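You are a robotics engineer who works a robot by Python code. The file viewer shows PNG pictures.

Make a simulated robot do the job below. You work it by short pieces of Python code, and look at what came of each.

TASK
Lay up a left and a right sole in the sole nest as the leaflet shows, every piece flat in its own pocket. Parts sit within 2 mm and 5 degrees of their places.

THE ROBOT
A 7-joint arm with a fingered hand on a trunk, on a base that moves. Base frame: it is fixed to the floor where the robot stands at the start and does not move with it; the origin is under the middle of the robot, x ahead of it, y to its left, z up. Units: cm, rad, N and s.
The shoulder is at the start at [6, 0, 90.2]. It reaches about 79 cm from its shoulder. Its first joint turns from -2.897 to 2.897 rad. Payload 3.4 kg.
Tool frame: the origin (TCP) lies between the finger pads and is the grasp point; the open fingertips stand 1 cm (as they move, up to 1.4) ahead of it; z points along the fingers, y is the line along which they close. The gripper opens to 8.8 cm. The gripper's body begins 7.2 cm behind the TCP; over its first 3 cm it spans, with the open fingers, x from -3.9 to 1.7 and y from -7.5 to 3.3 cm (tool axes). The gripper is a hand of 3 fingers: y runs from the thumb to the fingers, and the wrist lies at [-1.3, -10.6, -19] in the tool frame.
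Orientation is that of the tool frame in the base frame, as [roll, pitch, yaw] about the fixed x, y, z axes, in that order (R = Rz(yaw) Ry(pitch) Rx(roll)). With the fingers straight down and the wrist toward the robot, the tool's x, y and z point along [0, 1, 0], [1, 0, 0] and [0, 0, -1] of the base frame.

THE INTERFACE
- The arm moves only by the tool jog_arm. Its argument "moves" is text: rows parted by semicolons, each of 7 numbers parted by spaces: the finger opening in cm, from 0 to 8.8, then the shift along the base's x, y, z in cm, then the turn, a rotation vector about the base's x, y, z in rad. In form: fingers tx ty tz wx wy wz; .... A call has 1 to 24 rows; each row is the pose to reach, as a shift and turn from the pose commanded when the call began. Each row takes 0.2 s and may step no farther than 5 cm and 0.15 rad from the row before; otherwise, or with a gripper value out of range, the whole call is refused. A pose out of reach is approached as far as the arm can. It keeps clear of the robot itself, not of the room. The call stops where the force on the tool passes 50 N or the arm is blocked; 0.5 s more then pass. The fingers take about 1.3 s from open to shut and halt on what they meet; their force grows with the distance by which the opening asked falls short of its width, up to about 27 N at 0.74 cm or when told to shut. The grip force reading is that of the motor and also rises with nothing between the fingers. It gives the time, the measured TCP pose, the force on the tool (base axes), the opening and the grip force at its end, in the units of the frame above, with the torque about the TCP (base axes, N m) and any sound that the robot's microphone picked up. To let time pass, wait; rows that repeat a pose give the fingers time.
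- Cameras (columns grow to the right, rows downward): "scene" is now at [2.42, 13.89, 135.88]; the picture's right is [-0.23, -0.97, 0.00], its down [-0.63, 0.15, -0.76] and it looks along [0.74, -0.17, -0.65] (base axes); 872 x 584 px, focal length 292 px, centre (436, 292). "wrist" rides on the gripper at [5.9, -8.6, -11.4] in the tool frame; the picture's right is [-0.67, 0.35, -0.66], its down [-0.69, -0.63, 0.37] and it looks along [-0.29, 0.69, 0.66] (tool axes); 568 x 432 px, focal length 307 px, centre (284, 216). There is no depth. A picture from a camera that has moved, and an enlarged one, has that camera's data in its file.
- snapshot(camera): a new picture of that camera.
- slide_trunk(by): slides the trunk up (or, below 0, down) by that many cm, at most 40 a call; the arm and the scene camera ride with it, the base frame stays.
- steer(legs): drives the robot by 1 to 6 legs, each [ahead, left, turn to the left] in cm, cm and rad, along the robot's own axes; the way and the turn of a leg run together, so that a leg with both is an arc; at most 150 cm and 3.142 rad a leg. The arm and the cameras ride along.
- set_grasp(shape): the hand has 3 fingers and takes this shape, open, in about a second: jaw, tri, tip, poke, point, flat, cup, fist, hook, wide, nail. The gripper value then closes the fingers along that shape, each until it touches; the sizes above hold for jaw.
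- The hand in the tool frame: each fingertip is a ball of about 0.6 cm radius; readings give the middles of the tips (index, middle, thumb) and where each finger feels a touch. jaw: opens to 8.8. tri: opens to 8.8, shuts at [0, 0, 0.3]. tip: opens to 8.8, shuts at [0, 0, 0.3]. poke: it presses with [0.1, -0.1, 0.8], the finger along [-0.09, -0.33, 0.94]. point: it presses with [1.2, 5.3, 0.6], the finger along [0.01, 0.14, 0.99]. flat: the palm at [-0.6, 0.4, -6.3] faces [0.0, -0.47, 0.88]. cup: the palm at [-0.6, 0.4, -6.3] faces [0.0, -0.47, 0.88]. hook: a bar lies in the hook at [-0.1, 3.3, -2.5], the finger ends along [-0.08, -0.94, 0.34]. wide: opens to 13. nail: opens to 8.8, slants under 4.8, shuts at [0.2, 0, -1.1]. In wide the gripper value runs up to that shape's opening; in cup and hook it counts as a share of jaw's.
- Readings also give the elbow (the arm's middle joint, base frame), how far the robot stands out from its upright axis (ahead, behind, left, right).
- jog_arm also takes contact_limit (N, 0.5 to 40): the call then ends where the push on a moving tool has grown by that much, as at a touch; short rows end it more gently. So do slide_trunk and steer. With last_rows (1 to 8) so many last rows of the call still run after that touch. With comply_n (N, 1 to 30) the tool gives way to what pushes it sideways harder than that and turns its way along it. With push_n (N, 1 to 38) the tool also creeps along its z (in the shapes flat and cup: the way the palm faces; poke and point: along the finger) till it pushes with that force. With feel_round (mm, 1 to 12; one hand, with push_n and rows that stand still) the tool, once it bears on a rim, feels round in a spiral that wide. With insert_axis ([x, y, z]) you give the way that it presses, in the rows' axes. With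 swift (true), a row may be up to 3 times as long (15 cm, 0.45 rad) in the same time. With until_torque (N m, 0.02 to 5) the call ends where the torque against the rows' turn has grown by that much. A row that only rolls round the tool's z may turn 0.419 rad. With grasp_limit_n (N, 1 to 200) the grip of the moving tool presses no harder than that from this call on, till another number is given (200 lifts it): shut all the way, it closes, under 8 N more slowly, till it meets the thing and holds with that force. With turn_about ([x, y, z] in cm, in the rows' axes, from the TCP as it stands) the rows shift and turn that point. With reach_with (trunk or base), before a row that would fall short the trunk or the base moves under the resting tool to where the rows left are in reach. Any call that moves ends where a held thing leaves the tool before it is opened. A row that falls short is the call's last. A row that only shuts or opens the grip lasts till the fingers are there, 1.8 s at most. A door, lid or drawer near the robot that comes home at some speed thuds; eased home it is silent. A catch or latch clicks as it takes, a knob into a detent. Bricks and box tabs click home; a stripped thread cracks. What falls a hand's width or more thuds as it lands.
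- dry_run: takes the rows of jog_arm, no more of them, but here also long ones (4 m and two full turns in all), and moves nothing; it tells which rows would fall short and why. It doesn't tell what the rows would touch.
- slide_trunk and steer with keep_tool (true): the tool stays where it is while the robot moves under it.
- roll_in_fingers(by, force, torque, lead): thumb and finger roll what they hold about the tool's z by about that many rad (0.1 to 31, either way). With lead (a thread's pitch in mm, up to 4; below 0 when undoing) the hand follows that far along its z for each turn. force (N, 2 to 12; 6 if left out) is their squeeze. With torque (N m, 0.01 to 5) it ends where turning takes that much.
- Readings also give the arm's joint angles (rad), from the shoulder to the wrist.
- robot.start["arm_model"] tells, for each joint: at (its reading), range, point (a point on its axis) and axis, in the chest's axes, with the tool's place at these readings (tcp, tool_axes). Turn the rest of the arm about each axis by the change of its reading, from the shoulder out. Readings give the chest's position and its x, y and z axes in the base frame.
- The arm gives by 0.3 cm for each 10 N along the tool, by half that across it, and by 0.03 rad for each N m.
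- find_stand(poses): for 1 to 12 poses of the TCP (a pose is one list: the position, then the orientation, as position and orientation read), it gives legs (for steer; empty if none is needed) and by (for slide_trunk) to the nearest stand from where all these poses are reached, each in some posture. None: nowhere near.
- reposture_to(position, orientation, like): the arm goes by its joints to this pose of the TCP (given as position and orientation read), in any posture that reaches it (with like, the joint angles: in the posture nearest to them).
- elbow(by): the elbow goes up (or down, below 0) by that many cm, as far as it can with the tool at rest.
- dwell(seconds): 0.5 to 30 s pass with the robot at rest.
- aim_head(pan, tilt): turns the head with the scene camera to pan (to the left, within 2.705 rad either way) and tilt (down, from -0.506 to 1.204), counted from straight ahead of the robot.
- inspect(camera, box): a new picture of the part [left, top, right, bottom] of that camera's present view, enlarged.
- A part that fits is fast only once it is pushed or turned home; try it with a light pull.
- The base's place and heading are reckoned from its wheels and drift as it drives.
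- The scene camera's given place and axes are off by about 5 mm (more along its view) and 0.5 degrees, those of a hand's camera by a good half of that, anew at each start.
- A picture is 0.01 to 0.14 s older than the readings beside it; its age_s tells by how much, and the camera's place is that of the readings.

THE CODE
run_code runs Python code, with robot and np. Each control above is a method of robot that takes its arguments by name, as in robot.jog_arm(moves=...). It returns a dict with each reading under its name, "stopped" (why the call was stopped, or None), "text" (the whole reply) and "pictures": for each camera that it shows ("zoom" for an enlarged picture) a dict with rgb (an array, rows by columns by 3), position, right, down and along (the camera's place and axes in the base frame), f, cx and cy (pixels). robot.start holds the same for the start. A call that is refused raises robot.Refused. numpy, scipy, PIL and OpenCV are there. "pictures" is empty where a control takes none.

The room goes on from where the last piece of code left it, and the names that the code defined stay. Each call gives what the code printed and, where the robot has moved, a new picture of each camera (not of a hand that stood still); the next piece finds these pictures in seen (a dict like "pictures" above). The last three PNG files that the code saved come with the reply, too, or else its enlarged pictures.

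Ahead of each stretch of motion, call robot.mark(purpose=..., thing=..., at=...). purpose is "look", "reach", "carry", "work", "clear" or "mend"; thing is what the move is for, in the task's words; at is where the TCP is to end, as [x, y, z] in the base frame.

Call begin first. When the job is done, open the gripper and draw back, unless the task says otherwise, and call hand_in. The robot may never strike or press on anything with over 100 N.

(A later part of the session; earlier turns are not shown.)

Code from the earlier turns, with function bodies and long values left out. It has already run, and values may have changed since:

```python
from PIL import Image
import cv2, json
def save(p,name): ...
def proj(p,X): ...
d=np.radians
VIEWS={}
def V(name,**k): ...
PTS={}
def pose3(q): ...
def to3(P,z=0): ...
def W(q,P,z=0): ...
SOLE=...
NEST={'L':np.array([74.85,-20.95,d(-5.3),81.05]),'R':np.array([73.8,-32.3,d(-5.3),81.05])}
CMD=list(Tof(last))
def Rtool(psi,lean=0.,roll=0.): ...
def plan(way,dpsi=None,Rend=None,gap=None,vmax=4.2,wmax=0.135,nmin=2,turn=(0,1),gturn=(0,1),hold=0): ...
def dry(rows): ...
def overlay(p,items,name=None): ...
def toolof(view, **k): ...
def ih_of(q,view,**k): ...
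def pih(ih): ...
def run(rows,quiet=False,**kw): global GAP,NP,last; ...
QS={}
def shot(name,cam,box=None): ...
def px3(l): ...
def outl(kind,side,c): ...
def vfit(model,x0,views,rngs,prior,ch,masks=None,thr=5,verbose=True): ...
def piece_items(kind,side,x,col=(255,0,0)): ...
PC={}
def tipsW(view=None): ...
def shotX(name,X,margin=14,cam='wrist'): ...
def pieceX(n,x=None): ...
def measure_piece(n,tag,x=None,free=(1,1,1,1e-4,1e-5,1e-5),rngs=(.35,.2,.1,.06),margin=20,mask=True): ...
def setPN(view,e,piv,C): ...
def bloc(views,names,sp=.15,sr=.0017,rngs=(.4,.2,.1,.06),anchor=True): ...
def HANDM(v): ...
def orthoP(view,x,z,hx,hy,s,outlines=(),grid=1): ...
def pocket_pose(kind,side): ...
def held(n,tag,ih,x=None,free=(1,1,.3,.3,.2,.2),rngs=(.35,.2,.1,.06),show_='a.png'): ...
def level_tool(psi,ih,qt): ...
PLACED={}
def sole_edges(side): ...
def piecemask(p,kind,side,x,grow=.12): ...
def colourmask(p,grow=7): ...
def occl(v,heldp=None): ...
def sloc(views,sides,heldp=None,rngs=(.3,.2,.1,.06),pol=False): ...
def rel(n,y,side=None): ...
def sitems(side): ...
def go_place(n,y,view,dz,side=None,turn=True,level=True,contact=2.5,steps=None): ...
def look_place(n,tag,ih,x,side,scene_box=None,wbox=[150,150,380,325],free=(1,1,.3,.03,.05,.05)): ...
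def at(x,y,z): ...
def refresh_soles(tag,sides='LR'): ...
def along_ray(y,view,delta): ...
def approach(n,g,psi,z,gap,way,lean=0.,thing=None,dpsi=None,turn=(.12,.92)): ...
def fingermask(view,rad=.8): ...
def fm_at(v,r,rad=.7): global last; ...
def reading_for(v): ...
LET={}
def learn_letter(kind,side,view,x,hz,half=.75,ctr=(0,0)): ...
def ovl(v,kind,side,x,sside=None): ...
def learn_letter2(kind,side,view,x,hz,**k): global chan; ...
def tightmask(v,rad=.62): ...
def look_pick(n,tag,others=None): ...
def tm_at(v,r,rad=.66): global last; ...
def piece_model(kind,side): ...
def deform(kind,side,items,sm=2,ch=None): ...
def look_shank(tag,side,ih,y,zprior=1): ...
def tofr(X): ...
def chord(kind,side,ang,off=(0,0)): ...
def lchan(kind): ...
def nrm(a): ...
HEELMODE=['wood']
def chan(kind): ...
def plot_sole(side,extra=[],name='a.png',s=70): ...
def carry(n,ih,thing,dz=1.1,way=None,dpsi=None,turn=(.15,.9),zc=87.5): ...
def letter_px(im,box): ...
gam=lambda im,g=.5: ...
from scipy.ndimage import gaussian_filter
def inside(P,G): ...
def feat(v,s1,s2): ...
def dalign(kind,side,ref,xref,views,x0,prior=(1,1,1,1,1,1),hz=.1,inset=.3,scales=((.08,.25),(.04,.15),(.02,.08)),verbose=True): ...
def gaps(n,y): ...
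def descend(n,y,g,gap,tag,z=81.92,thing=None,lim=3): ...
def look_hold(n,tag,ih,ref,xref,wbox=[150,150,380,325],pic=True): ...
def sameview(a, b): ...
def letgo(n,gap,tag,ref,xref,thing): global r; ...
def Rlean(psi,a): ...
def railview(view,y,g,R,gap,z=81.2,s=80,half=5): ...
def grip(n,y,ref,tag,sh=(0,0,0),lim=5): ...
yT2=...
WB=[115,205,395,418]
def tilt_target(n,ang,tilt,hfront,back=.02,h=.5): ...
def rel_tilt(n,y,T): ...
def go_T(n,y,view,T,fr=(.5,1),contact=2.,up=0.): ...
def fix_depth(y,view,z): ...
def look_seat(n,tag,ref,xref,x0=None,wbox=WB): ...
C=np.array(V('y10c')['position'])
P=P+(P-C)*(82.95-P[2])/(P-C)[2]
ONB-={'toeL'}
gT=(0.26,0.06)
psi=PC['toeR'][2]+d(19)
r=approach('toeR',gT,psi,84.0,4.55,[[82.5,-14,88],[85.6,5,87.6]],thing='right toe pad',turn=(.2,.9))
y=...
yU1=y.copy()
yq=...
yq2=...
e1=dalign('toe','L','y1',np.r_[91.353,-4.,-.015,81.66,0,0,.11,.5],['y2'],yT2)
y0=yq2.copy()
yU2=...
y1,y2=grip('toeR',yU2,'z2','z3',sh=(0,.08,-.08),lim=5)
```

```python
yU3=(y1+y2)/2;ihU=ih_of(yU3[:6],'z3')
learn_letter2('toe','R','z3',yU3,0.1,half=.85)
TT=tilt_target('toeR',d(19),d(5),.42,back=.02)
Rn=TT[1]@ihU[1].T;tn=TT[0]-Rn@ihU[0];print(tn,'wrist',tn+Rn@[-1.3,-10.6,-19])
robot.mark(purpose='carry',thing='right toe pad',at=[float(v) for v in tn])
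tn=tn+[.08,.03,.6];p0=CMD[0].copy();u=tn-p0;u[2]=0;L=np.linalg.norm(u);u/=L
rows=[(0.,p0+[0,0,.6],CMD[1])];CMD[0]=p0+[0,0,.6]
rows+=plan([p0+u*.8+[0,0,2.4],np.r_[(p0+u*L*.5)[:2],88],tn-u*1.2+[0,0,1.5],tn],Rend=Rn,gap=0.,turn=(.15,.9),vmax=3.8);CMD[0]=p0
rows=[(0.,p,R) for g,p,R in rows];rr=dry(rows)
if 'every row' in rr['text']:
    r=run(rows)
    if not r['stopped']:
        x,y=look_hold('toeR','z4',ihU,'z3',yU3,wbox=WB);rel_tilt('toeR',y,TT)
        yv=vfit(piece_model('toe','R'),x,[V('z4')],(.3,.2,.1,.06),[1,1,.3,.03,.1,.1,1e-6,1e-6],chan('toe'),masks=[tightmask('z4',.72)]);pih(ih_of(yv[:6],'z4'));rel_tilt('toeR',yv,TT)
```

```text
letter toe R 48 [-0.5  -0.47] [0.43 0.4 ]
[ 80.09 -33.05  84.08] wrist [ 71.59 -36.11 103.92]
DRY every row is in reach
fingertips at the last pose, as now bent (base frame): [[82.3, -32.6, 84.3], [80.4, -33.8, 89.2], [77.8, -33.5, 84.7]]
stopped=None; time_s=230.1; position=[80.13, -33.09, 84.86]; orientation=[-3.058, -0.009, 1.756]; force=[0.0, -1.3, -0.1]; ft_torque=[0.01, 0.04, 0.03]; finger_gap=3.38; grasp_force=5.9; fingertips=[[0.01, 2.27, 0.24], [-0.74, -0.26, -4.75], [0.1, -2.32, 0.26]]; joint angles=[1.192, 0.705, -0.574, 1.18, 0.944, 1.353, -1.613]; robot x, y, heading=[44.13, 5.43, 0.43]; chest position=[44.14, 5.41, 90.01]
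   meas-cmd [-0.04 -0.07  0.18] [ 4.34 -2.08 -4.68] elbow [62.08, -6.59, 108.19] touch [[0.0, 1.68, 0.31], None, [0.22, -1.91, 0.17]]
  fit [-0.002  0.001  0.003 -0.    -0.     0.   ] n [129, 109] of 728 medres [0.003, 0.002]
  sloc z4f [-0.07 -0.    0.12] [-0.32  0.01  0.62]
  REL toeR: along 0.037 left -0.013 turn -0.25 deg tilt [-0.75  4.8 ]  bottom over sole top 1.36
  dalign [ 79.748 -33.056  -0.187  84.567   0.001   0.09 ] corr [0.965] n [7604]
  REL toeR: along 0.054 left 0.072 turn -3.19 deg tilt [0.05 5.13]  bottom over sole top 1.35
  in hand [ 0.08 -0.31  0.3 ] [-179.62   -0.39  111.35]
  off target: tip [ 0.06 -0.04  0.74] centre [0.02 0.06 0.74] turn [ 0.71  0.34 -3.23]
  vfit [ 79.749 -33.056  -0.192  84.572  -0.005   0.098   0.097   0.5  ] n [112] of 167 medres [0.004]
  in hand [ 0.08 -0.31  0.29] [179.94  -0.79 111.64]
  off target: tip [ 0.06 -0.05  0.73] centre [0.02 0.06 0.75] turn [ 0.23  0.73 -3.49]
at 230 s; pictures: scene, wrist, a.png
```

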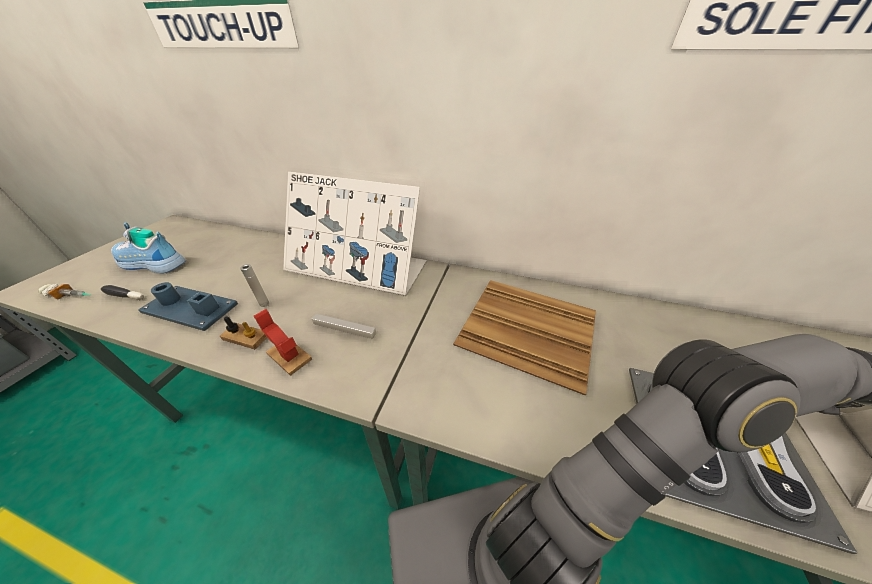

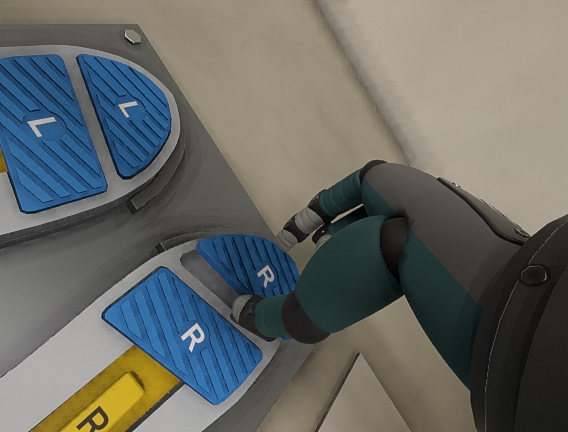

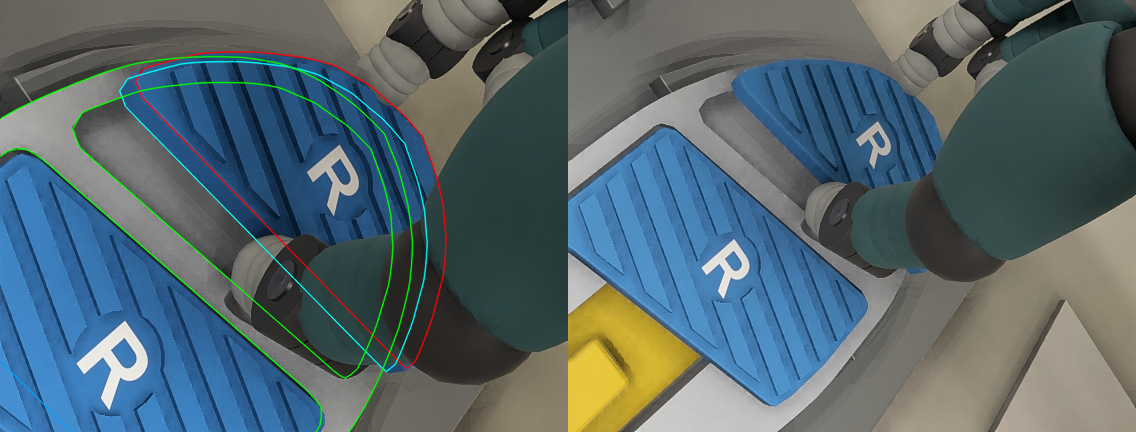

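```python
ym=.6*y+.4*yv;ihU=ih_of(ym[:6],'z4');yU4=ym.copy()
TT=tilt_target('toeR',d(19),d(5),.46,back=.02)
yc=ym.copy();yc[2]+=d(.6)
r=go_T('toeR',yc,'z4',TT,fr=(.4,.8,1),up=0.2)
x,y=look_hold('toeR','z5',ihU,'z4',yU4,wbox=WB);ec,rv=rel_tilt('toeR',y,TT)
```

```text
shift [-0.03 -0.04 -0.7 ] turn [-0.66 -0.4   2.73]
stopped=None; time_s=231.2; position=[80.09, -33.02, 84.02]; orientation=[-3.059, -0.001, 1.804]; force=[0.8, 1.0, 0.3]; ft_torque=[0.01, 0.02, 0.01]; finger_gap=3.16; grasp_force=4.6; fingertips=[[0.01, 2.27, 0.24], [-0.74, -0.26, -4.75], [0.13, -2.39, 0.33]]; joint angles=[1.206, 0.721, -0.562, 1.175, 0.946, 1.36, -1.667]; robot x, y, heading=[44.13, 5.43, 0.43]; chest position=[44.14, 5.4, 90.01]
   meas-cmd [-0.05  0.04  0.05] [ 8.19  2.47 -4.36] elbow [62.46, -7.05, 107.82] touch [[-0.01, 1.76, 0.32], None, [0.09, -1.9, 0.28]]
  fit [-0.001 -0.002  0.001 -0.    -0.    -0.001] n [140, 125] of 728 medres [0.004, 0.002]
  sloc z5f [-0.16 -0.05  0.14] [-0.2  -0.1  -1.62]
  REL toeR: along -0.049 left -0.029 turn -0.64 deg tilt [-0.82  5.11]  bottom over sole top 0.66
  dalign [ 79.599 -33.234  -0.129  83.818  -0.023   0.059] corr [0.97] n [7686]
  REL toeR: along -0.071 left -0.124 turn 0.13 deg tilt [-1.31  3.4 ]  bottom over sole top 0.60
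  in hand [ 0.   -0.36  0.36] [179.95   1.21 110.73]
  off target: tip [-0.09 -0.13  0.01] centre [-0.1  -0.13 -0.04] turn [-0.11 -1.53  0.15]
at 231 s; pictures: scene, wrist, a.png
```

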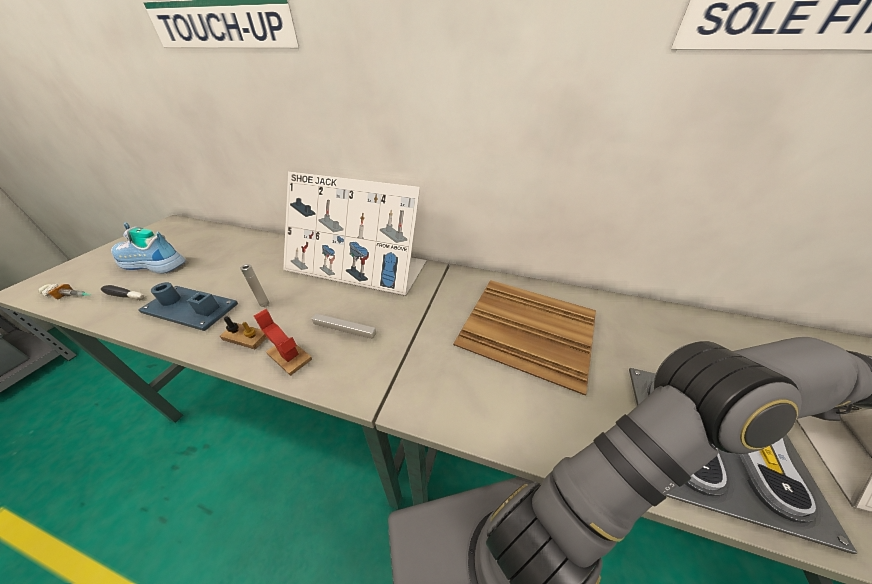

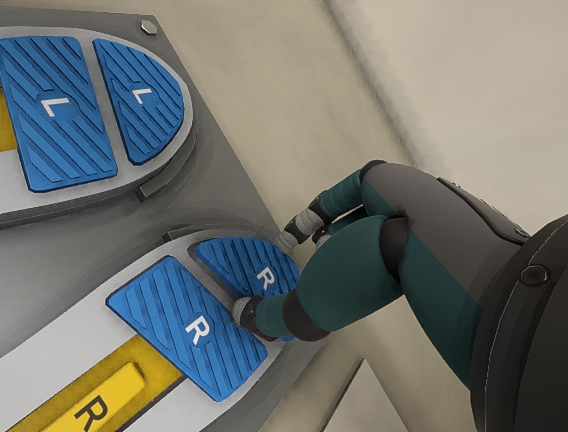

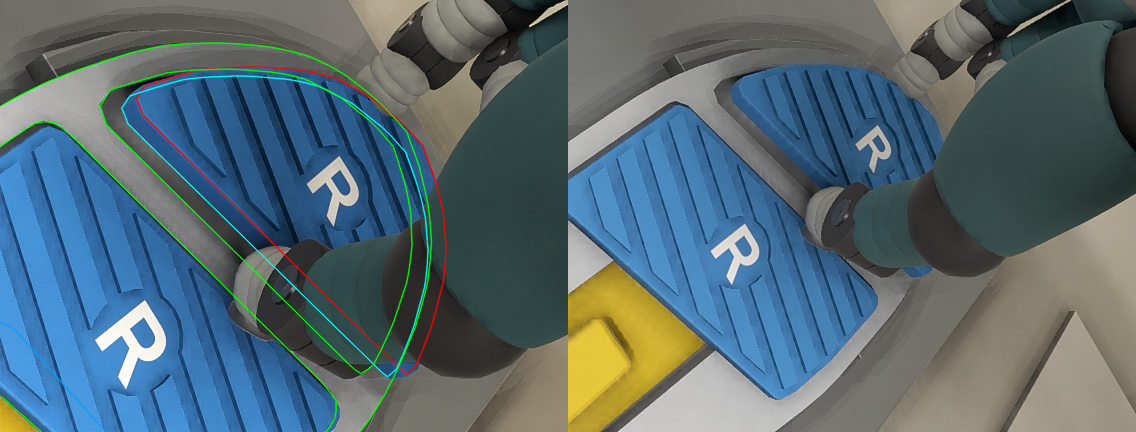

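```python
yv=vfit(piece_model('toe','R'),y,[V('z5')],(.2,.1,.06),[1,1,.3,.03,.1,.1,1e-6,1e-6],chan('toe'),masks=[tightmask('z5',.72)]);pih(ih_of(yv[:6],'z5'));rel_tilt('toeR',yv,TT)
y3=dalign('toe','R','z3',yU3,['z5'],y);pih(ih_of(y3[:6],'z5'));rel_tilt('toeR',y3,TT)
ym=(y+yv+y3)/3;yU5=ym.copy();ihU=ih_of(ym[:6],'z5')
TT=tilt_target('toeR',d(19),d(4.5),.44,back=.02)
r=go_T('toeR',ym,'z5',TT,fr=(.6,1),up=0.1)
x,y=look_hold('toeR','z6',ihU,'z5',yU5,wbox=WB);ec,rv=rel_tilt('toeR',y,TT)
```

```text
vfit [ 79.57  -33.222  -0.141  83.864  -0.04    0.07    0.097   0.5  ] n [117] of 167 medres [0.004]
  in hand [ 0.02 -0.39  0.31] [178.91   0.74 111.42]
  off target: tip [-0.11 -0.16  0.02] centre [-0.13 -0.13  0.  ] turn [-1.19 -1.08 -0.48]
  dalign [ 79.578 -33.226  -0.13   83.844  -0.021   0.059] corr [0.95] n [7673]
  in hand [ 0.01 -0.38  0.33] [-179.96    1.24  110.77]
  off target: tip [-0.11 -0.13  0.03] centre [-0.12 -0.13 -0.02] turn [-0.02 -1.55  0.11]
  shift [ 0.13  0.11 -0.02] turn [0.72 0.82 0.07]
stopped=None; time_s=232.2; position=[80.16, -33.14, 84.08]; orientation=[-3.054, -0.01, 1.804]; force=[0.0, 0.0, 0.0]; ft_torque=[-0.01, 0.02, 0.0]; finger_gap=3.16; grasp_force=5.2; fingertips=[[0.01, 2.27, 0.24], [-0.74, -0.26, -4.75], [0.13, -2.39, 0.33]]; joint angles=[1.203, 0.728, -0.56, 1.161, 0.939, 1.37, -1.651]; robot x, y, heading=[44.13, 5.43, 0.43]; chest position=[44.14, 5.41, 90.01]
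   meas-cmd [-0.11 -0.19  0.13] [ 3.23 -4.89 -5.71] elbow [62.29, -6.98, 107.44] touch [[-0.01, 1.79, 0.28], None, [-0.07, -1.92, 0.39]]
  fit [-0.001  0.002  0.004 -0.    -0.     0.   ] n [143, 125] of 728 medres [0.003, 0.002]
  sloc z6f [-0.1  -0.02  0.05] [-0.34 -0.1   0.41]
  REL toeR: along 0.068 left 0.024 turn 0.04 deg tilt [-1.13  4.07]  bottom over sole top 0.55
  dalign [ 79.753 -33.102  -0.13   83.774  -0.018   0.071] corr [0.992] n [7775]
  REL toeR: along 0.064 left 0.027 turn 0.09 deg tilt [-1.02  4.08]  bottom over sole top 0.55
  in hand [ 0.02 -0.38  0.33] [179.74   1.03 110.91]
  off target: tip [ 0.04  0.02 -0.04] centre [ 0.04  0.02 -0.05] turn [-0.08 -0.34  0.1 ]
at 232 s; pictures: scene, wrist, a.png
```

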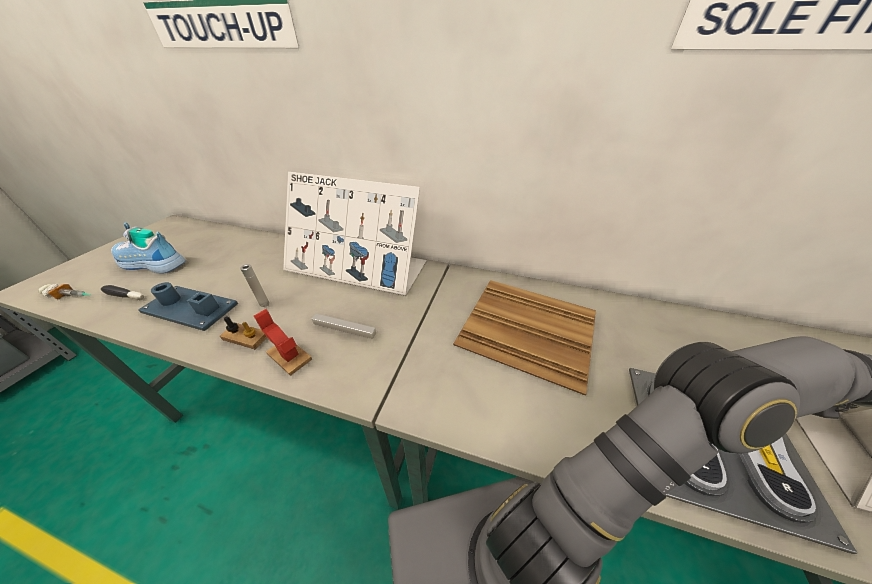

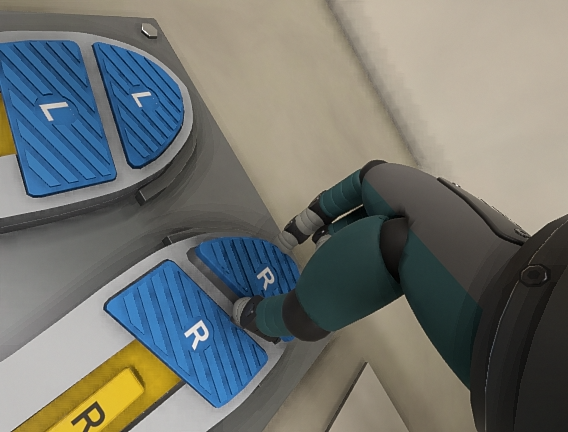

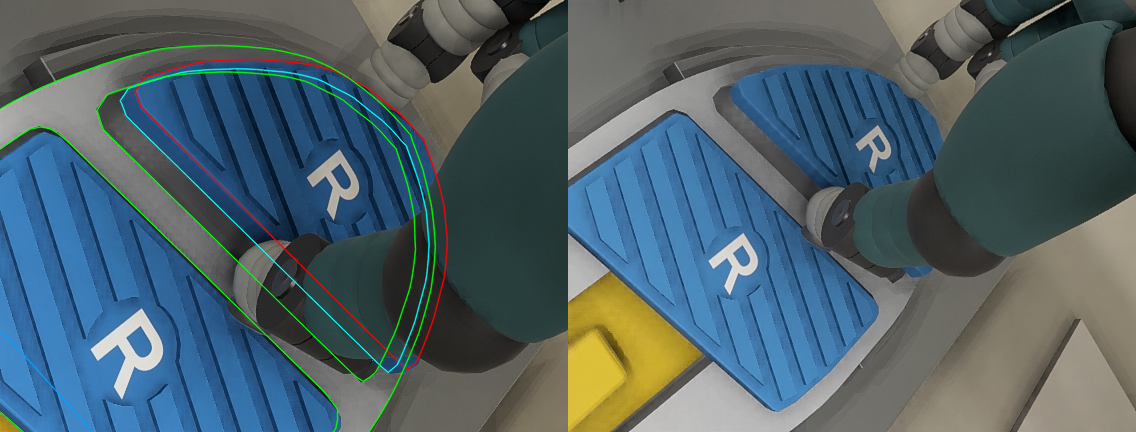

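```python
yU6=y.copy();y=letgo('toeR',3.95,'z7','z6',yU6,'right toe pad')
```

```text
stopped=None; time_s=233.7; position=[80.15, -33.13, 84.08]; orientation=[-3.054, -0.01, 1.804]; force=[-0.1, 0.4, -0.2]; ft_torque=[0.03, 0.0, 0.02]; finger_gap=3.9; grasp_force=0.0; fingertips=[[-0.03, 2.48, 0.22], [-0.72, -0.3, -4.07], [0.0, -2.75, 0.28]]; joint angles=[1.203, 0.728, -0.56, 1.162, 0.939, 1.37, -1.651]; robot x, y, heading=[44.13, 5.43, 0.43]; chest position=[44.14, 5.41, 90.01]
   meas-cmd [-0.12 -0.18  0.13] [ 3.23 -4.89 -5.71] elbow [62.29, -6.98, 107.44] touch None
  fit [-0.006  0.001  0.002 -0.    -0.     0.   ] n [139, 118] of 728 medres [0.004, 0.003]
  sloc z7f [-0.09 -0.02  0.04] [-0.14 -0.14  0.01]
  dalign [ 79.739 -33.149  -0.127  82.88   -0.002  -0.007] corr [0.955] n [7348]
  REL toeR: along 0.056 left -0.021 turn 0.29 deg tilt [-0.14 -0.39]  bottom over sole top -0.34
    [ 2.5 -0.3] over edge -0.04 height over sole top -0.32
    [2.2 0.4] over edge -0.05 height over sole top -0.32
    [1.9 1.1] over edge -0.06 height over sole top -0.33
    [1.4 1.7] over edge -0.07 height over sole top -0.33
    [0.8 2.1] over edge -0.09 height over sole top -0.34
    [0.1 2.5] over edge -0.09 height over sole top -0.34
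    [-0.6  2.8] over edge -0.10 height over sole top -0.35
    [-1.3  3. ] over edge -0.11 height over sole top -0.35
    [-2.   3.2] over edge -0.13 height over sole top -0.36
    [-2.5  2.7] over edge -0.14 height over sole top -0.36
    [-2.3  2. ] over edge -0.14 height over sole top -0.36
    [-2.1  1.3] over edge -0.14 height over sole top -0.36
    [-1.9  0.6] over edge -0.14 height over sole top -0.35
    [-1.7 -0.2] over edge -0.15 height over sole top -0.35
    [-1.5 -0.9] over edge -0.15 height over sole top -0.35
    [-1.3 -1.6] over edge -0.15 height over sole top -0.35
    [-1.  -2.3] over edge -0.16 height over sole top -0.34
    [-0.8 -3.1] over edge -0.16 height over sole top -0.34
    [-0.3 -3.3] over edge -0.06 height over sole top -0.34
    [ 0.5 -3.1] over edge -0.05 height over sole top -0.33
    [ 1.1 -2.7] over edge -0.04 height over sole top -0.33
    [ 1.7 -2.2] over edge -0.04 height over sole top -0.32
    [ 2.2 -1.6] over edge -0.03 height over sole top -0.32
    [ 2.4 -0.9] over edge -0.03 height over sole top -0.32
at 234 s; pictures: scene, wrist, a.png
```

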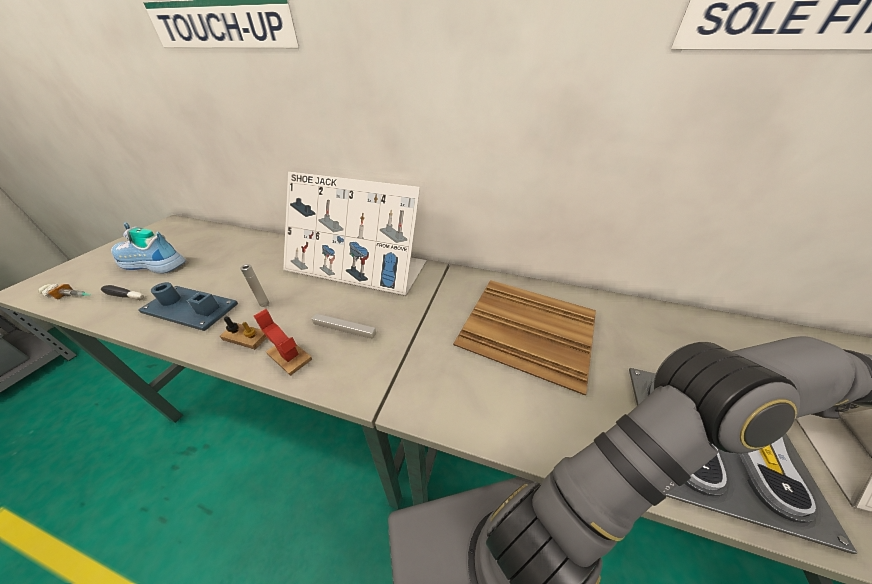

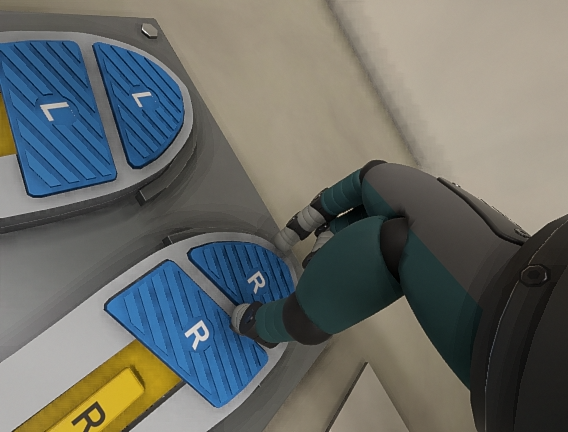

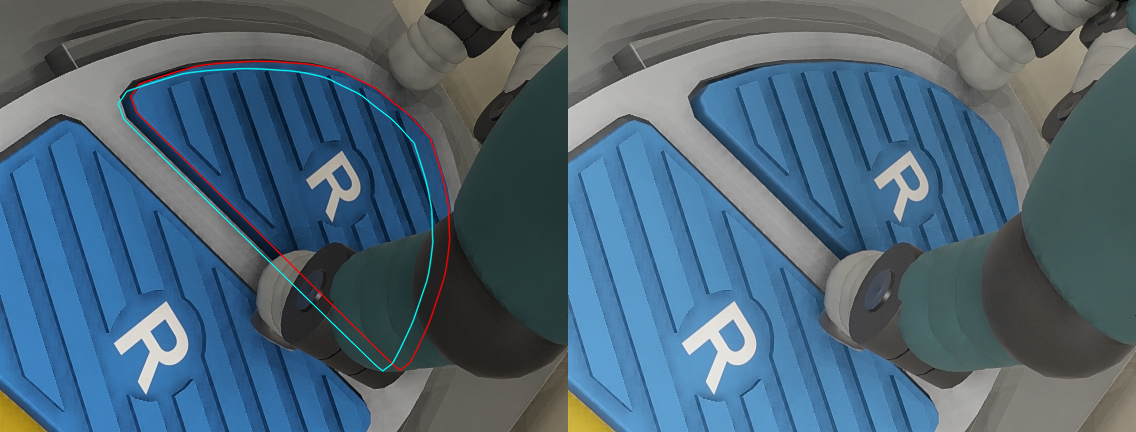

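```python
PLACED['toe','R']=np.array([y[0],y[1],y[2],82.92,0,0,.097,.5]);ONB-={'toeR'}
shot('z8f','wrist');shot('z8z','wrist',[0,20,250,210]);sloc(['z8f','z8z'],'L')
tp=pocket_pose('toe','L');xs=np.array([tp[0],tp[1],tp[2],tp[3]+.2,0,0,.1,.5]);shotX('z8c',pieceX('toeL',xs),15)
q=vfit(piece_model('toe','L'),xs,[V('z8c')],(.2,.1,.06),[.2,.2,.05,.2,.1,.1,1e-6,1e-6],chan('toe'));rel('toeL',q)
q2=dalign('toe','L','y10c',PLACED['toe','L'],['z8c'],xs);rel('toeL',q2)
Image.fromarray(np.hstack([V('z8z')['rgb'],overlay(V('z8c'),piece_items('toe','L',xs))])).save('a.png')
```

```text
fit [-0.006 -0.002  0.004 -0.     0.    -0.   ] n [139, 130] of 728 medres [0.004, 0.003]
  sloc z8f [-0.05 -0.03  0.04] [-0.15  0.61 -0.83]
  vfit [ 80.812 -22.216  -0.062  82.841   0.024   0.006   0.1     0.5  ] n [156] of 158 medres [0.005]
  REL toeL: along 0.063 left 0.028 turn 0.55 deg tilt [1.35 0.37]  bottom over sole top -0.38
  dalign [ 80.546 -22.408  -0.058  83.224   0.011   0.024] corr [0.668] n [7390]
  REL toeL: along -0.188 left -0.183 turn 0.79 deg tilt [0.62 1.36]  bottom over sole top 0.00
at 234 s; pictures: a.png
```

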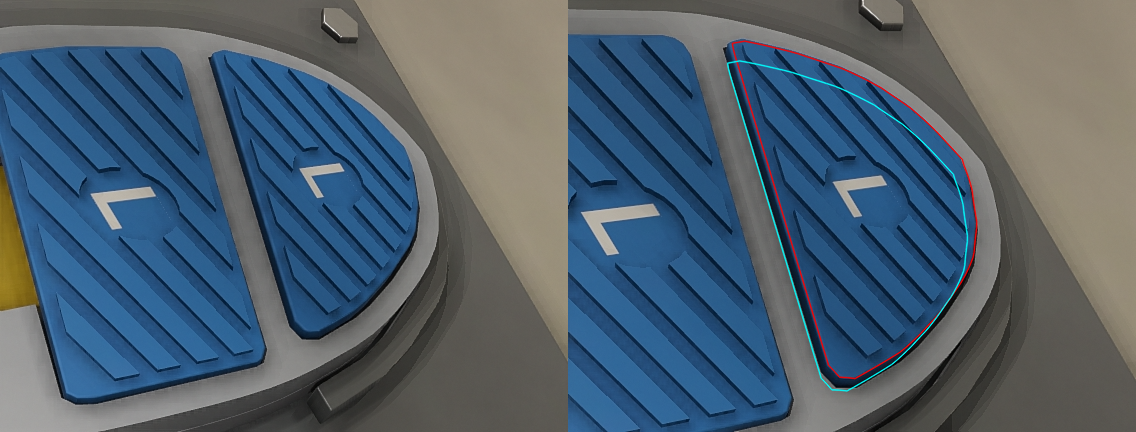

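```python
def letter_fit(k,s,views,x0):
    LX,LN=LET[k,s]
    def model(x,p):
        def g(x):
            t,R=pose3(x[:6]);return LX@R.T+t,LN@R.T,np.ones(len(LX))
        return g
    return vfit(model,x0,[V(v) for v in views],(.15,.08,.05),[1,1,1,1,1e-6,1e-6,1e-6,1e-6],lchan(k),masks=[tightmask(v,.72) if VIEWS[v]['kind']=='w' else None for v in views])
def seat(k,s,h): 
    tp=pocket_pose(k,s);return np.array([tp[0],tp[1],tp[2],tp[3]-.3+h,0,0,.1,h])
q=letter_fit('toe','L',['y10c','z8c'],seat('toe','L',.5));rel('toeL',q)
q=letter_fit('fore','L',['y10z','z8z'],seat('fore','L',.55));rel('foreL',q)
# far (top) edges only, both views together
def top_fit(k,s,views,x0):
    base=piece_model(k,s);P0,N=outl(k,s,0)
    ms=[]
    def model(x,p):
        t,R=pose3(x[:6]);far=((p['position']-W(x[:6],P0))*(to3(N)@R.T)).sum(1)<-1;idx=np.r_[np.where(far)[0],len(P0)+np.arange(len(LET[k,s][0]))];g0=base(x,p)
        return lambda x:tuple(a[idx] for a in g0(x))
    return vfit(model,x0,[V(v) for v in views],(.15,.08,.05),[1,1,1,1,1,1,1e-6,1e-6],chan(k),masks=[tightmask(v,.72) if VIEWS[v]['kind']=='w' else None for v in views])
q=top_fit('toe','L',['y10c','z8c'],seat('toe','L',.5));rel('toeL',q)
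q=top_fit('fore','L',['y10z','z8z'],seat('fore','L',.55));rel('foreL',q)
```

```text
vfit [ 80.772 -22.227  -0.076  82.867  -0.     -0.      0.1     0.5  ] n [33, 39] of 39 medres [0.004, 0.005]
  REL toeL: along 0.024 left 0.014 turn -0.24 deg tilt [-0. -0.]  bottom over sole top -0.35
  vfit [ 76.777 -21.826  -0.075  82.861  -0.      0.      0.1     0.55 ] n [39, 39] of 39 medres [0.005, 0.004]
  REL foreL: along -0.034 left -0.112 turn -0.21 deg tilt [-0.  0.]  bottom over sole top -0.41
  vfit [ 80.774 -22.227  -0.054  82.876   0.015  -0.004   0.1     0.5  ] n [72, 91] of 91 medres [0.008, 0.008]
  REL toeL: along 0.026 left 0.014 turn 0.97 deg tilt [ 0.87 -0.23]  bottom over sole top -0.34
  vfit [ 76.804 -21.832  -0.072  82.86   -0.011  -0.083   0.1     0.55 ] n [82, 98] of 109 medres [0.011, 0.008]
  REL foreL: along -0.007 left -0.116 turn -0.03 deg tilt [-0.62 -4.75]  bottom over sole top -0.41
at 234 s; pictures: none, as the robot has not moved
```

```python
p=V('z8f');t0,R0=toolof('z8f');hm=HANDM('z8f')&fingermask('z8f')
X=np.vstack([W(QS[s],SOLE['outer']*([1,1] if s=='L' else [1,-1])) for s in 'LR'])
res=[]
for x_ in (62,66,70,74,78):
  for y_ in (-32,-28,-24,-20):
    for z_ in (94,98):
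      for ps in (-30,-15,0,12):
        R=Rtool(d(ps));t=np.array([x_,y_,z_]);Xl=(X-t)@R@R0.T+t0;uv=proj(p,Xl);ok=(uv[:,0]>3)&(uv[:,0]<565)&(uv[:,1]>3)&(uv[:,1]<429);ui=np.clip(uv.astype(int),0,[567,431]);ok&=hm[ui[:,1],ui[:,0]]
        res.append((round(ok.mean(),2),x_,y_,z_,ps))
for r_ in sorted(res,reverse=True)[:14]: print(r_)
```

```text
(np.float64(1.0), 62, -28, 98, -30)
(np.float64(1.0), 62, -28, 94, -30)
(np.float64(1.0), 62, -32, 98, 0)
(np.float64(0.99), 66, -32, 98, 12)
(np.float64(0.99), 62, -28, 98, -15)
(np.float64(0.97), 66, -28, 98, -15)
(np.float64(0.96), 66, -32, 94, 12)
(np.float64(0.96), 62, -24, 98, -30)
(np.float64(0.96), 62, -32, 98, -15)
(np.float64(0.96), 62, -32, 94, -15)
(np.float64(0.95), 70, -24, 98, -30)
(np.float64(0.95), 66, -24, 98, -30)
(np.float64(0.95), 66, -28, 98, -30)
(np.float64(0.95), 66, -32, 98, 0)
at 234 s; pictures: none, as the robot has not moved
```

```python
e=np.array([66,-31,98.]);robot.mark(purpose='clear',thing='right toe pad',at=[66.,-31.,98.])
p0=CMD[0].copy()
rows=plan([p0+[-.1,0,2.2],p0+[-4,.8,8],e],Rend=Rtool(d(6)),gap=8.8,turn=(.25,.95),gturn=(.3,.9),vmax=4.2);rr=dry(rows)
if 'every row' in rr['text']: r=run(rows,grasp_limit_n=200)
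shot('e1f','wrist')
uv=proj(V('e1f'),X);b=[max(0,uv[:,0].min()-15),max(0,uv[:,1].min()-15),min(568,uv[:,0].max()+15),min(432,uv[:,1].max()+15)];print(b)
shot('e1z','wrist',[int(v) for v in b]);Image.fromarray(V('e1z')['rgb']).resize((1136,864),Image.LANCZOS).save('a.png')
```

```text
DRY every row is in reach
fingertips at the last pose, as now bent (base frame): [[68.5, -30.8, 97.8], [65.7, -31.8, 102.2], [63.3, -31.3, 97.8]]
stopped=None; time_s=236.1; position=[65.98, -30.88, 98.18]; orientation=[3.138, -0.005, 1.673]; force=[-0.1, 0.7, 0.2]; ft_torque=[0.02, -0.02, 0.03]; finger_gap=8.15; grasp_force=0.2; fingertips=[[0.14, 4.96, 0.09], [-0.72, -0.33, -3.96], [0.06, -5.08, 0.12]]; joint angles=[1.349, 0.34, -0.675, 1.306, 0.857, 1.63, -1.649]; robot x, y, heading=[44.13, 5.43, 0.43]; chest position=[44.11, 5.42, 90.01]
   meas-cmd [-0.02  0.12  0.18] [ 5.34 -3.06 -2.53] elbow [54.91, -2.35, 113.83] touch None
[np.float64(2.0538212924682853), np.float64(118.85118066761817), np.float64(289.7878303552651), np.float64(384.9172903296774)]
at 236 s; pictures: scene, wrist, a.png
```

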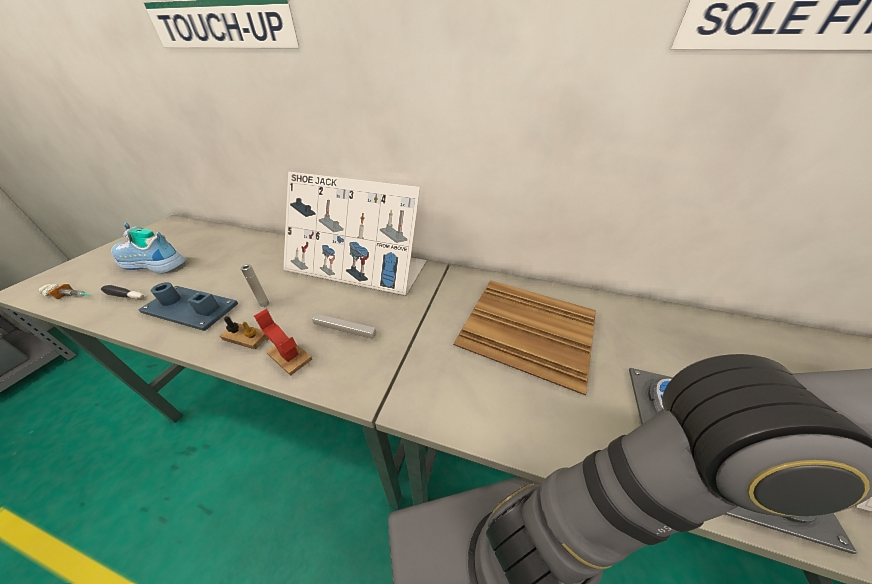

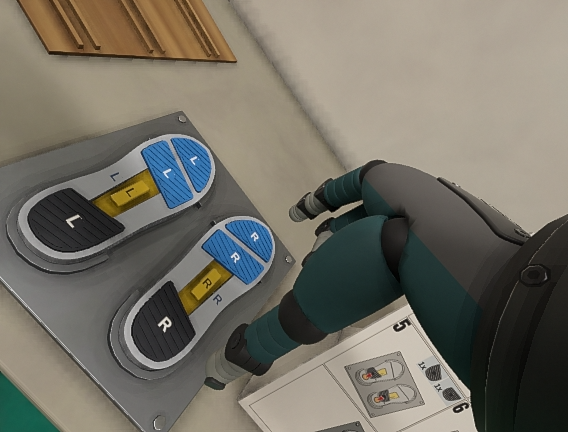

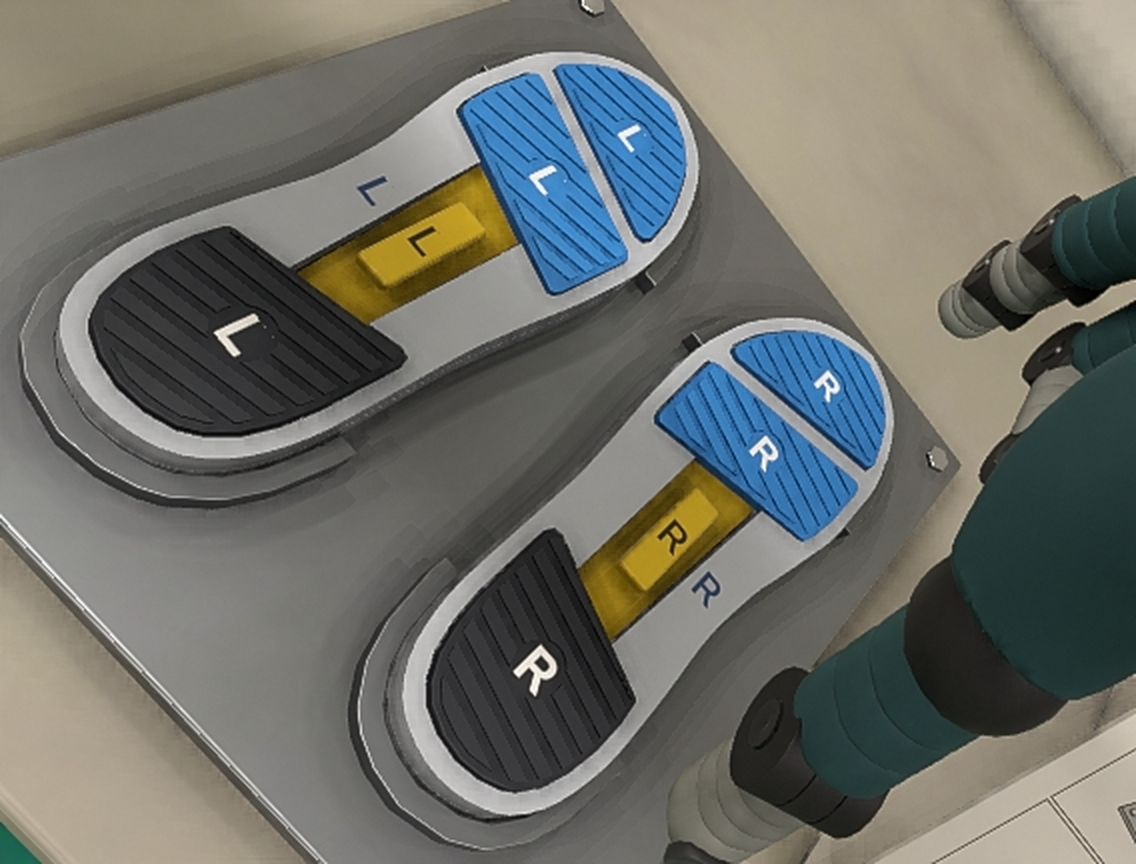

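```python
ims=[];tags=[]
for s in 'LR':
    for nm,xr in (('h',(-11.5,-3)),('t',(0,11.5))):
        Xc=W(QS[s],np.array([[xr[0],-5],[xr[0],5],[xr[1],5],[xr[1],-5.]]),-.4);tag='e2'+s+nm;shotX(tag,Xc,2);tags.append(tag);ims.append(gam(cv2.resize(V(tag)['rgb'],(568,432)),.75))
Image.fromarray(np.vstack([np.hstack(ims[:2]),np.hstack(ims[2:])])).save('a.png')
print(NEST)
shot('e2f','wrist')
for s in 'LR':
    sloc(['e2f','e2'+s+'h','e2'+s+'t'],s);print(s,toolof('e2f')[0])
print([k for k in VIEWS][:80])
```

```text
{'L': array([ 73.84, -21.4 ,  -0.06,  81.54]), 'R': array([ 72.72, -32.7 ,  -0.14,  81.54])}
  fit [-0.011  0.009 -0.001 -0.    -0.001 -0.   ] n [301, 263, 224] of 728 medres [0.007, 0.006, 0.003]
  sloc e2f [-0.09  0.1   0.03] [-1.31 -2.51 -3.62]
L [ 65.91 -30.88  98.05]
  fit [-0.011 -0.007 -0.006  0.    -0.001  0.   ] n [288, 211, 230] of 728 medres [0.007, 0.004, 0.003]
  sloc e2f [-0.11  0.02  0.02] [ 0.93 -2.2   1.24]
R [ 65.9  -30.95  98.04]
['z2', 'z3', 'W1', 'W2', 'W3', 'A_nest', 'A_soleL', 'A_board', 'A_soleR', 'A_w_nest', 'A_w_nest1', 'A_w_nest2', 'A_w_board', 'A_w_soleR', 'A_s_f', 'p2_w', 'p2_soleR', 'p2_wb', 'p2_wn', 'p3_w', 'p3_s', 'p4_w', 'p4_wf', 'p4_s', 'p4_wc', 'p4_wb', 'p4_wd', 'p4_we', 'p5_s', 'p5_wf', 'p5_wc', 'p6_s', 'p8_w', 'p8_s', 'p9_w', 'p10_wf', 'p10_w0', 'p10_w1', 'p10_w2', 'p11_wf', 'p11_w0', 'p11_w1', 'p11_w2', 'p12_wf', 'p12_w0', 'p12_w1', 'p12_w2', 'p13_leg', 'p13_wf', 'B_nest', 'B_sL', 'B_sR', 'B_brd', 'B_wf', 'B_w1', 'B_w2', 'B_w3', 'B_w4', 'B_w5', '_tmp', 'q1', 'q1f', 'q1_shankL', 'q1_shankR', 'q1_plug2', 'q2', 'q3', 'q4f', 'q4', 'q5f', 'q5z', 'q5', 'q5s', 'q6f', 'q6z', 'q6', 'q6s', 'q7f', 'q7z', 'q7']
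at 240 s; pictures: a.png
```

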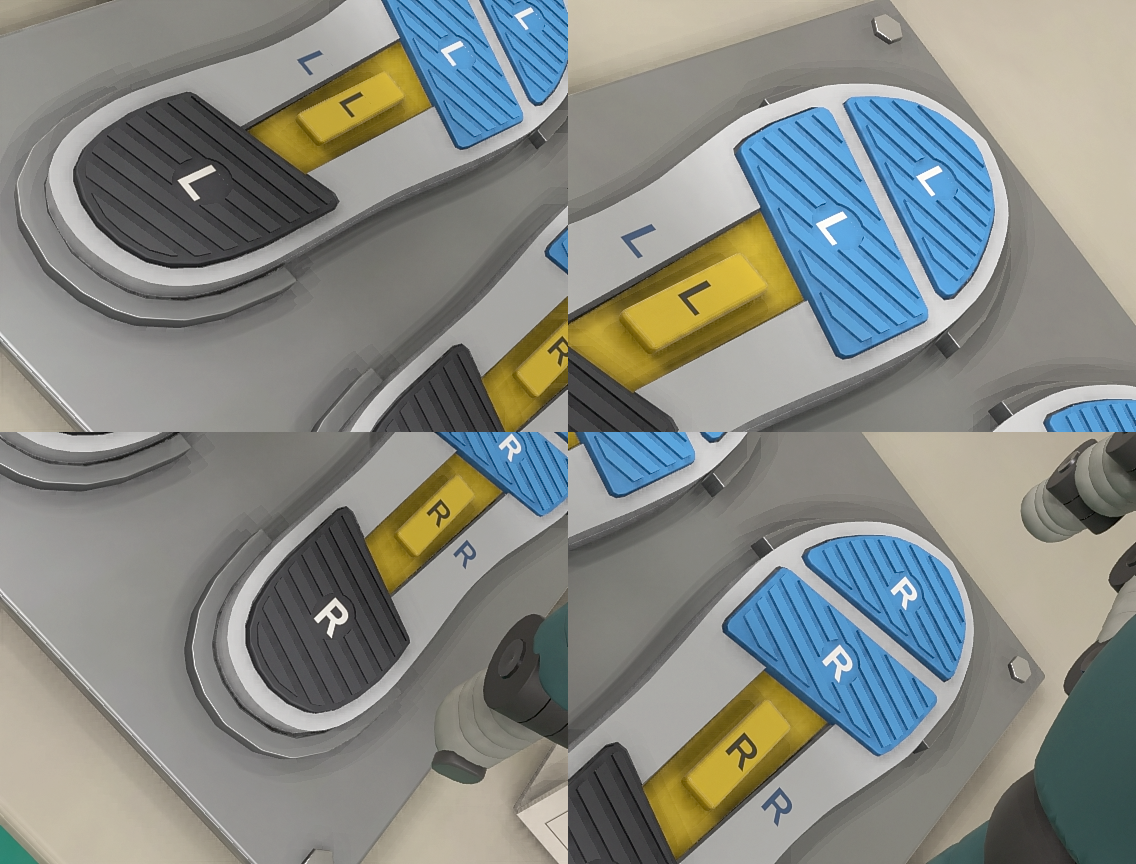

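```python
HEELMODE[0]='white';ims=[];bol=[]
for s in 'LR':
    shot('e3f','wrist');vs=[]
    for k,h in (('heel',.55),('fore',.55),('toe',.5)):
        xs=seat(k,s,h);shotX('e3'+k+s,pieceX(k+s,xs),8);vs.append('e3'+k+s)
    for b_ in ('boltFL','boltFR','boltNR'): shotX('e3'+b_+s,np.array(PTS[b_])+np.array([[1.5,1.5,0],[-1.5,1.5,0],[1.5,-1.5,0],[-1.5,-1.5,0]]),2)
    sloc(['e3f']+vs,s)
    for k,h in (('heel',.55),('fore',.55),('toe',.5)):
        xs=seat(k,s,h);ims.append(cv2.resize(gam(overlay(V('e3'+k+s),piece_items(k,s,xs)),.75),(568,432)))
        q=vfit(piece_model(k,s),xs,[V('e3'+k+s)],(.15,.1,.06),[1,1,1,1e-6,1e-6,1e-6,.03,1e-6],chan(k),verbose=False);rel(k+s,q)
    for b_ in ('boltFL','boltFR','boltNR'):
        p=V('e3'+b_+s);P=np.array(PTS[b_]);xs_=np.arange(-1.2,1.2,.01);Xg,Yg=np.meshgrid(P[0]-xs_,P[1]-xs_,indexing='ij');uv=proj(p,np.c_[Xg.ravel(),Yg.ravel(),np.full(Xg.size,P[2])]).reshape(Xg.shape+(2,)).astype(np.float32)
        im=cv2.remap(p['rgb'],uv[...,0]-.5,uv[...,1]-.5,cv2.INTER_CUBIC).copy();cv2.circle(im,(120,120),20,(255,0,0),1);cv2.circle(im,(120,120),55,(255,0,0),1);bol.append(im)
Image.fromarray(np.vstack([np.hstack(ims[:3]),np.hstack(ims[3:])])).save('a.png');Image.fromarray(np.vstack([np.hstack(bol[:3]),np.hstack(bol[3:])])).save('b.png')
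print(robot.snapshot(camera='scene')['text'][:200])
```

```text
fit [-0.011  0.006 -0.003 -0.    -0.001 -0.   ] n [300, 166, 193, 110] of 728 medres [0.007, 0.007, 0.003, 0.002]
  sloc e3f [-0.1   0.09  0.02] [-0.85 -2.97 -3.68]
  REL heelL: along -0.036 left -0.004 turn -0.85 deg tilt [-0.  0.]  bottom over sole top -0.30
  REL foreL: along -0.017 left -0.024 turn -0.40 deg tilt [0. 0.]  bottom over sole top -0.30
  REL toeL: along 0.078 left -0.003 turn 0.19 deg tilt [0. 0.]  bottom over sole top -0.30
  fit [-0.013 -0.005 -0.008  0.    -0.001  0.   ] n [287, 188, 147, 139] of 728 medres [0.007, 0.006, 0.002, 0.002]
  sloc e3f [-0.11  0.03  0.02] [ 0.38 -2.5   1.35]
  REL heelR: along -0.049 left -0.049 turn 1.06 deg tilt [0. 0.]  bottom over sole top -0.30
  REL foreR: along -0.060 left -0.038 turn -0.35 deg tilt [-0.  0.]  bottom over sole top -0.30
  REL toeR: along 0.084 left -0.000 turn -0.25 deg tilt [-0.  0.]  bottom over sole top -0.30
taken
at 246 s; pictures: a.png, b.png
```

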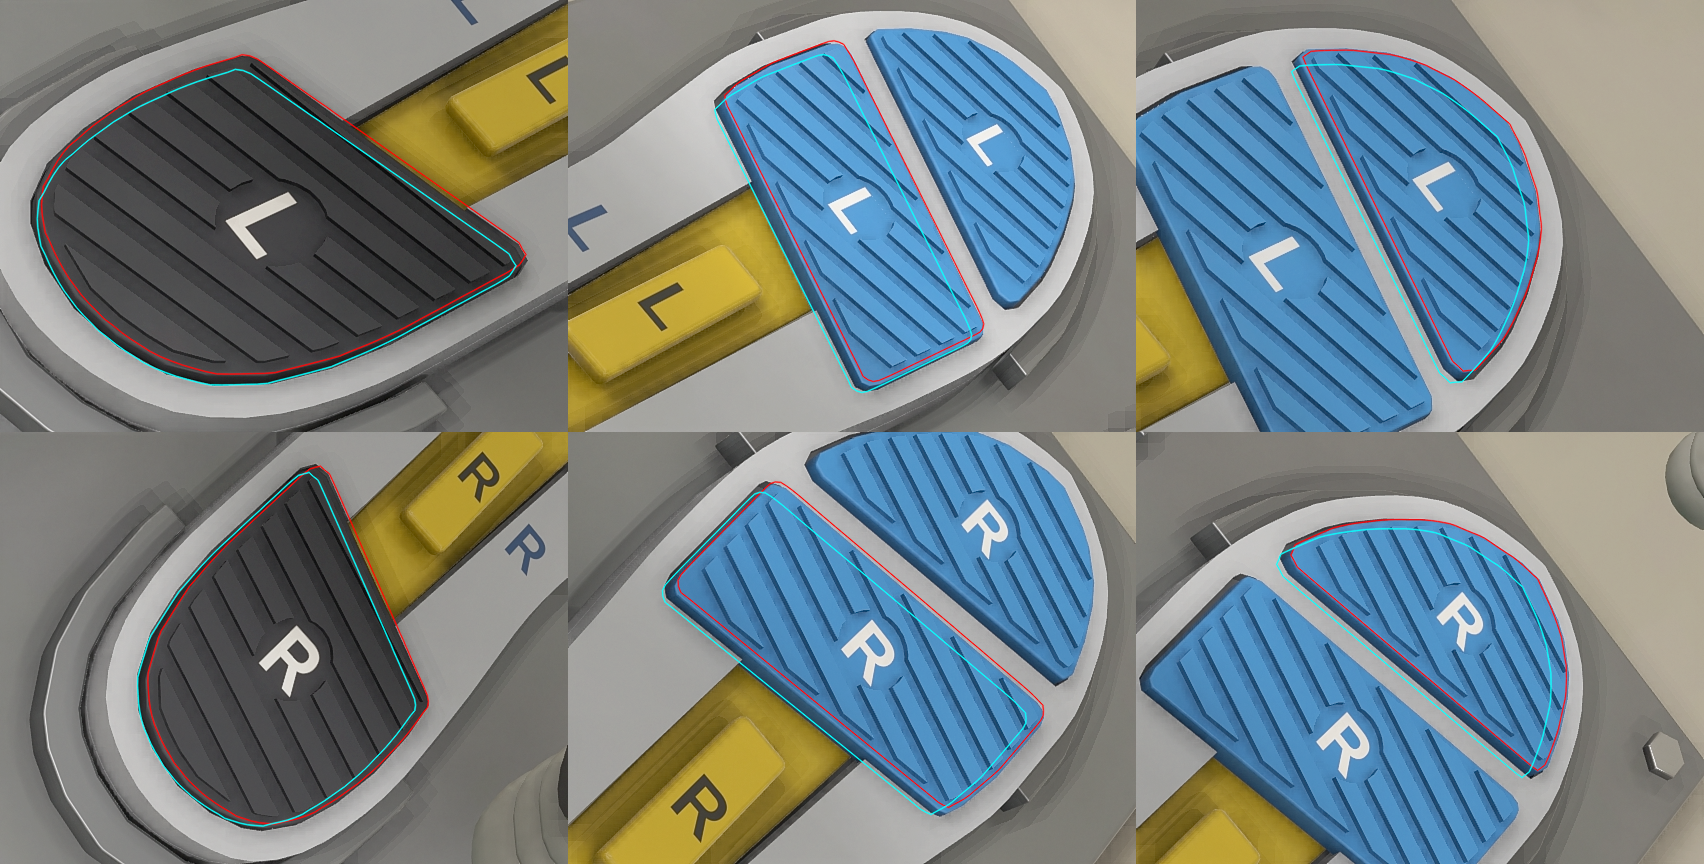

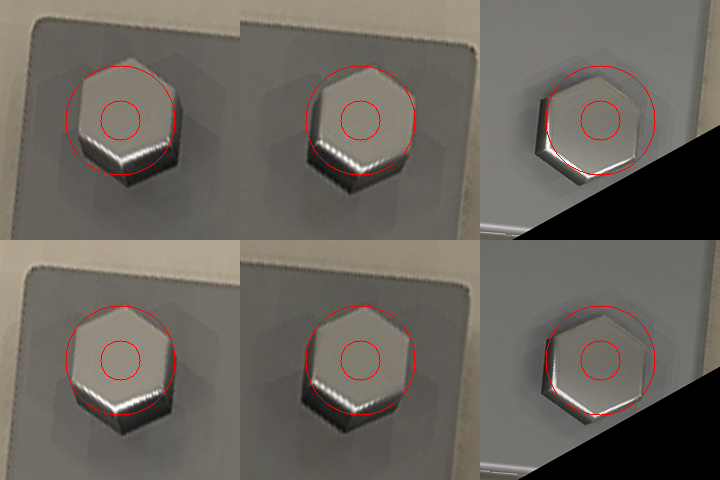

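```python
shot('e4f','wrist');A=V('e2f')['rgb'].astype(float).mean(2);B=V('e4f')['rgb'].astype(float).mean(2);C_=V('e1f')['rgb'].astype(float).mean(2)
D=lambda a,b:np.clip(np.abs(gaussian_filter(a-b*a.mean()/b.mean(),.8))*12,0,255).astype(np.uint8)
Image.fromarray(np.hstack([D(C_,B),D(A,B)])).save('a.png')
```

```text
at 248 s; pictures: a.png
```

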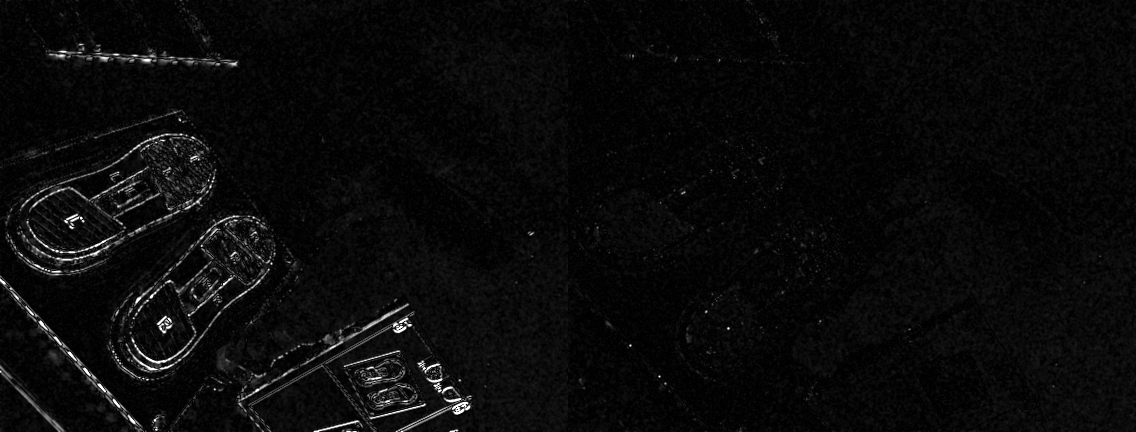

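Request:
hand_in()

```text
Handed in.
```

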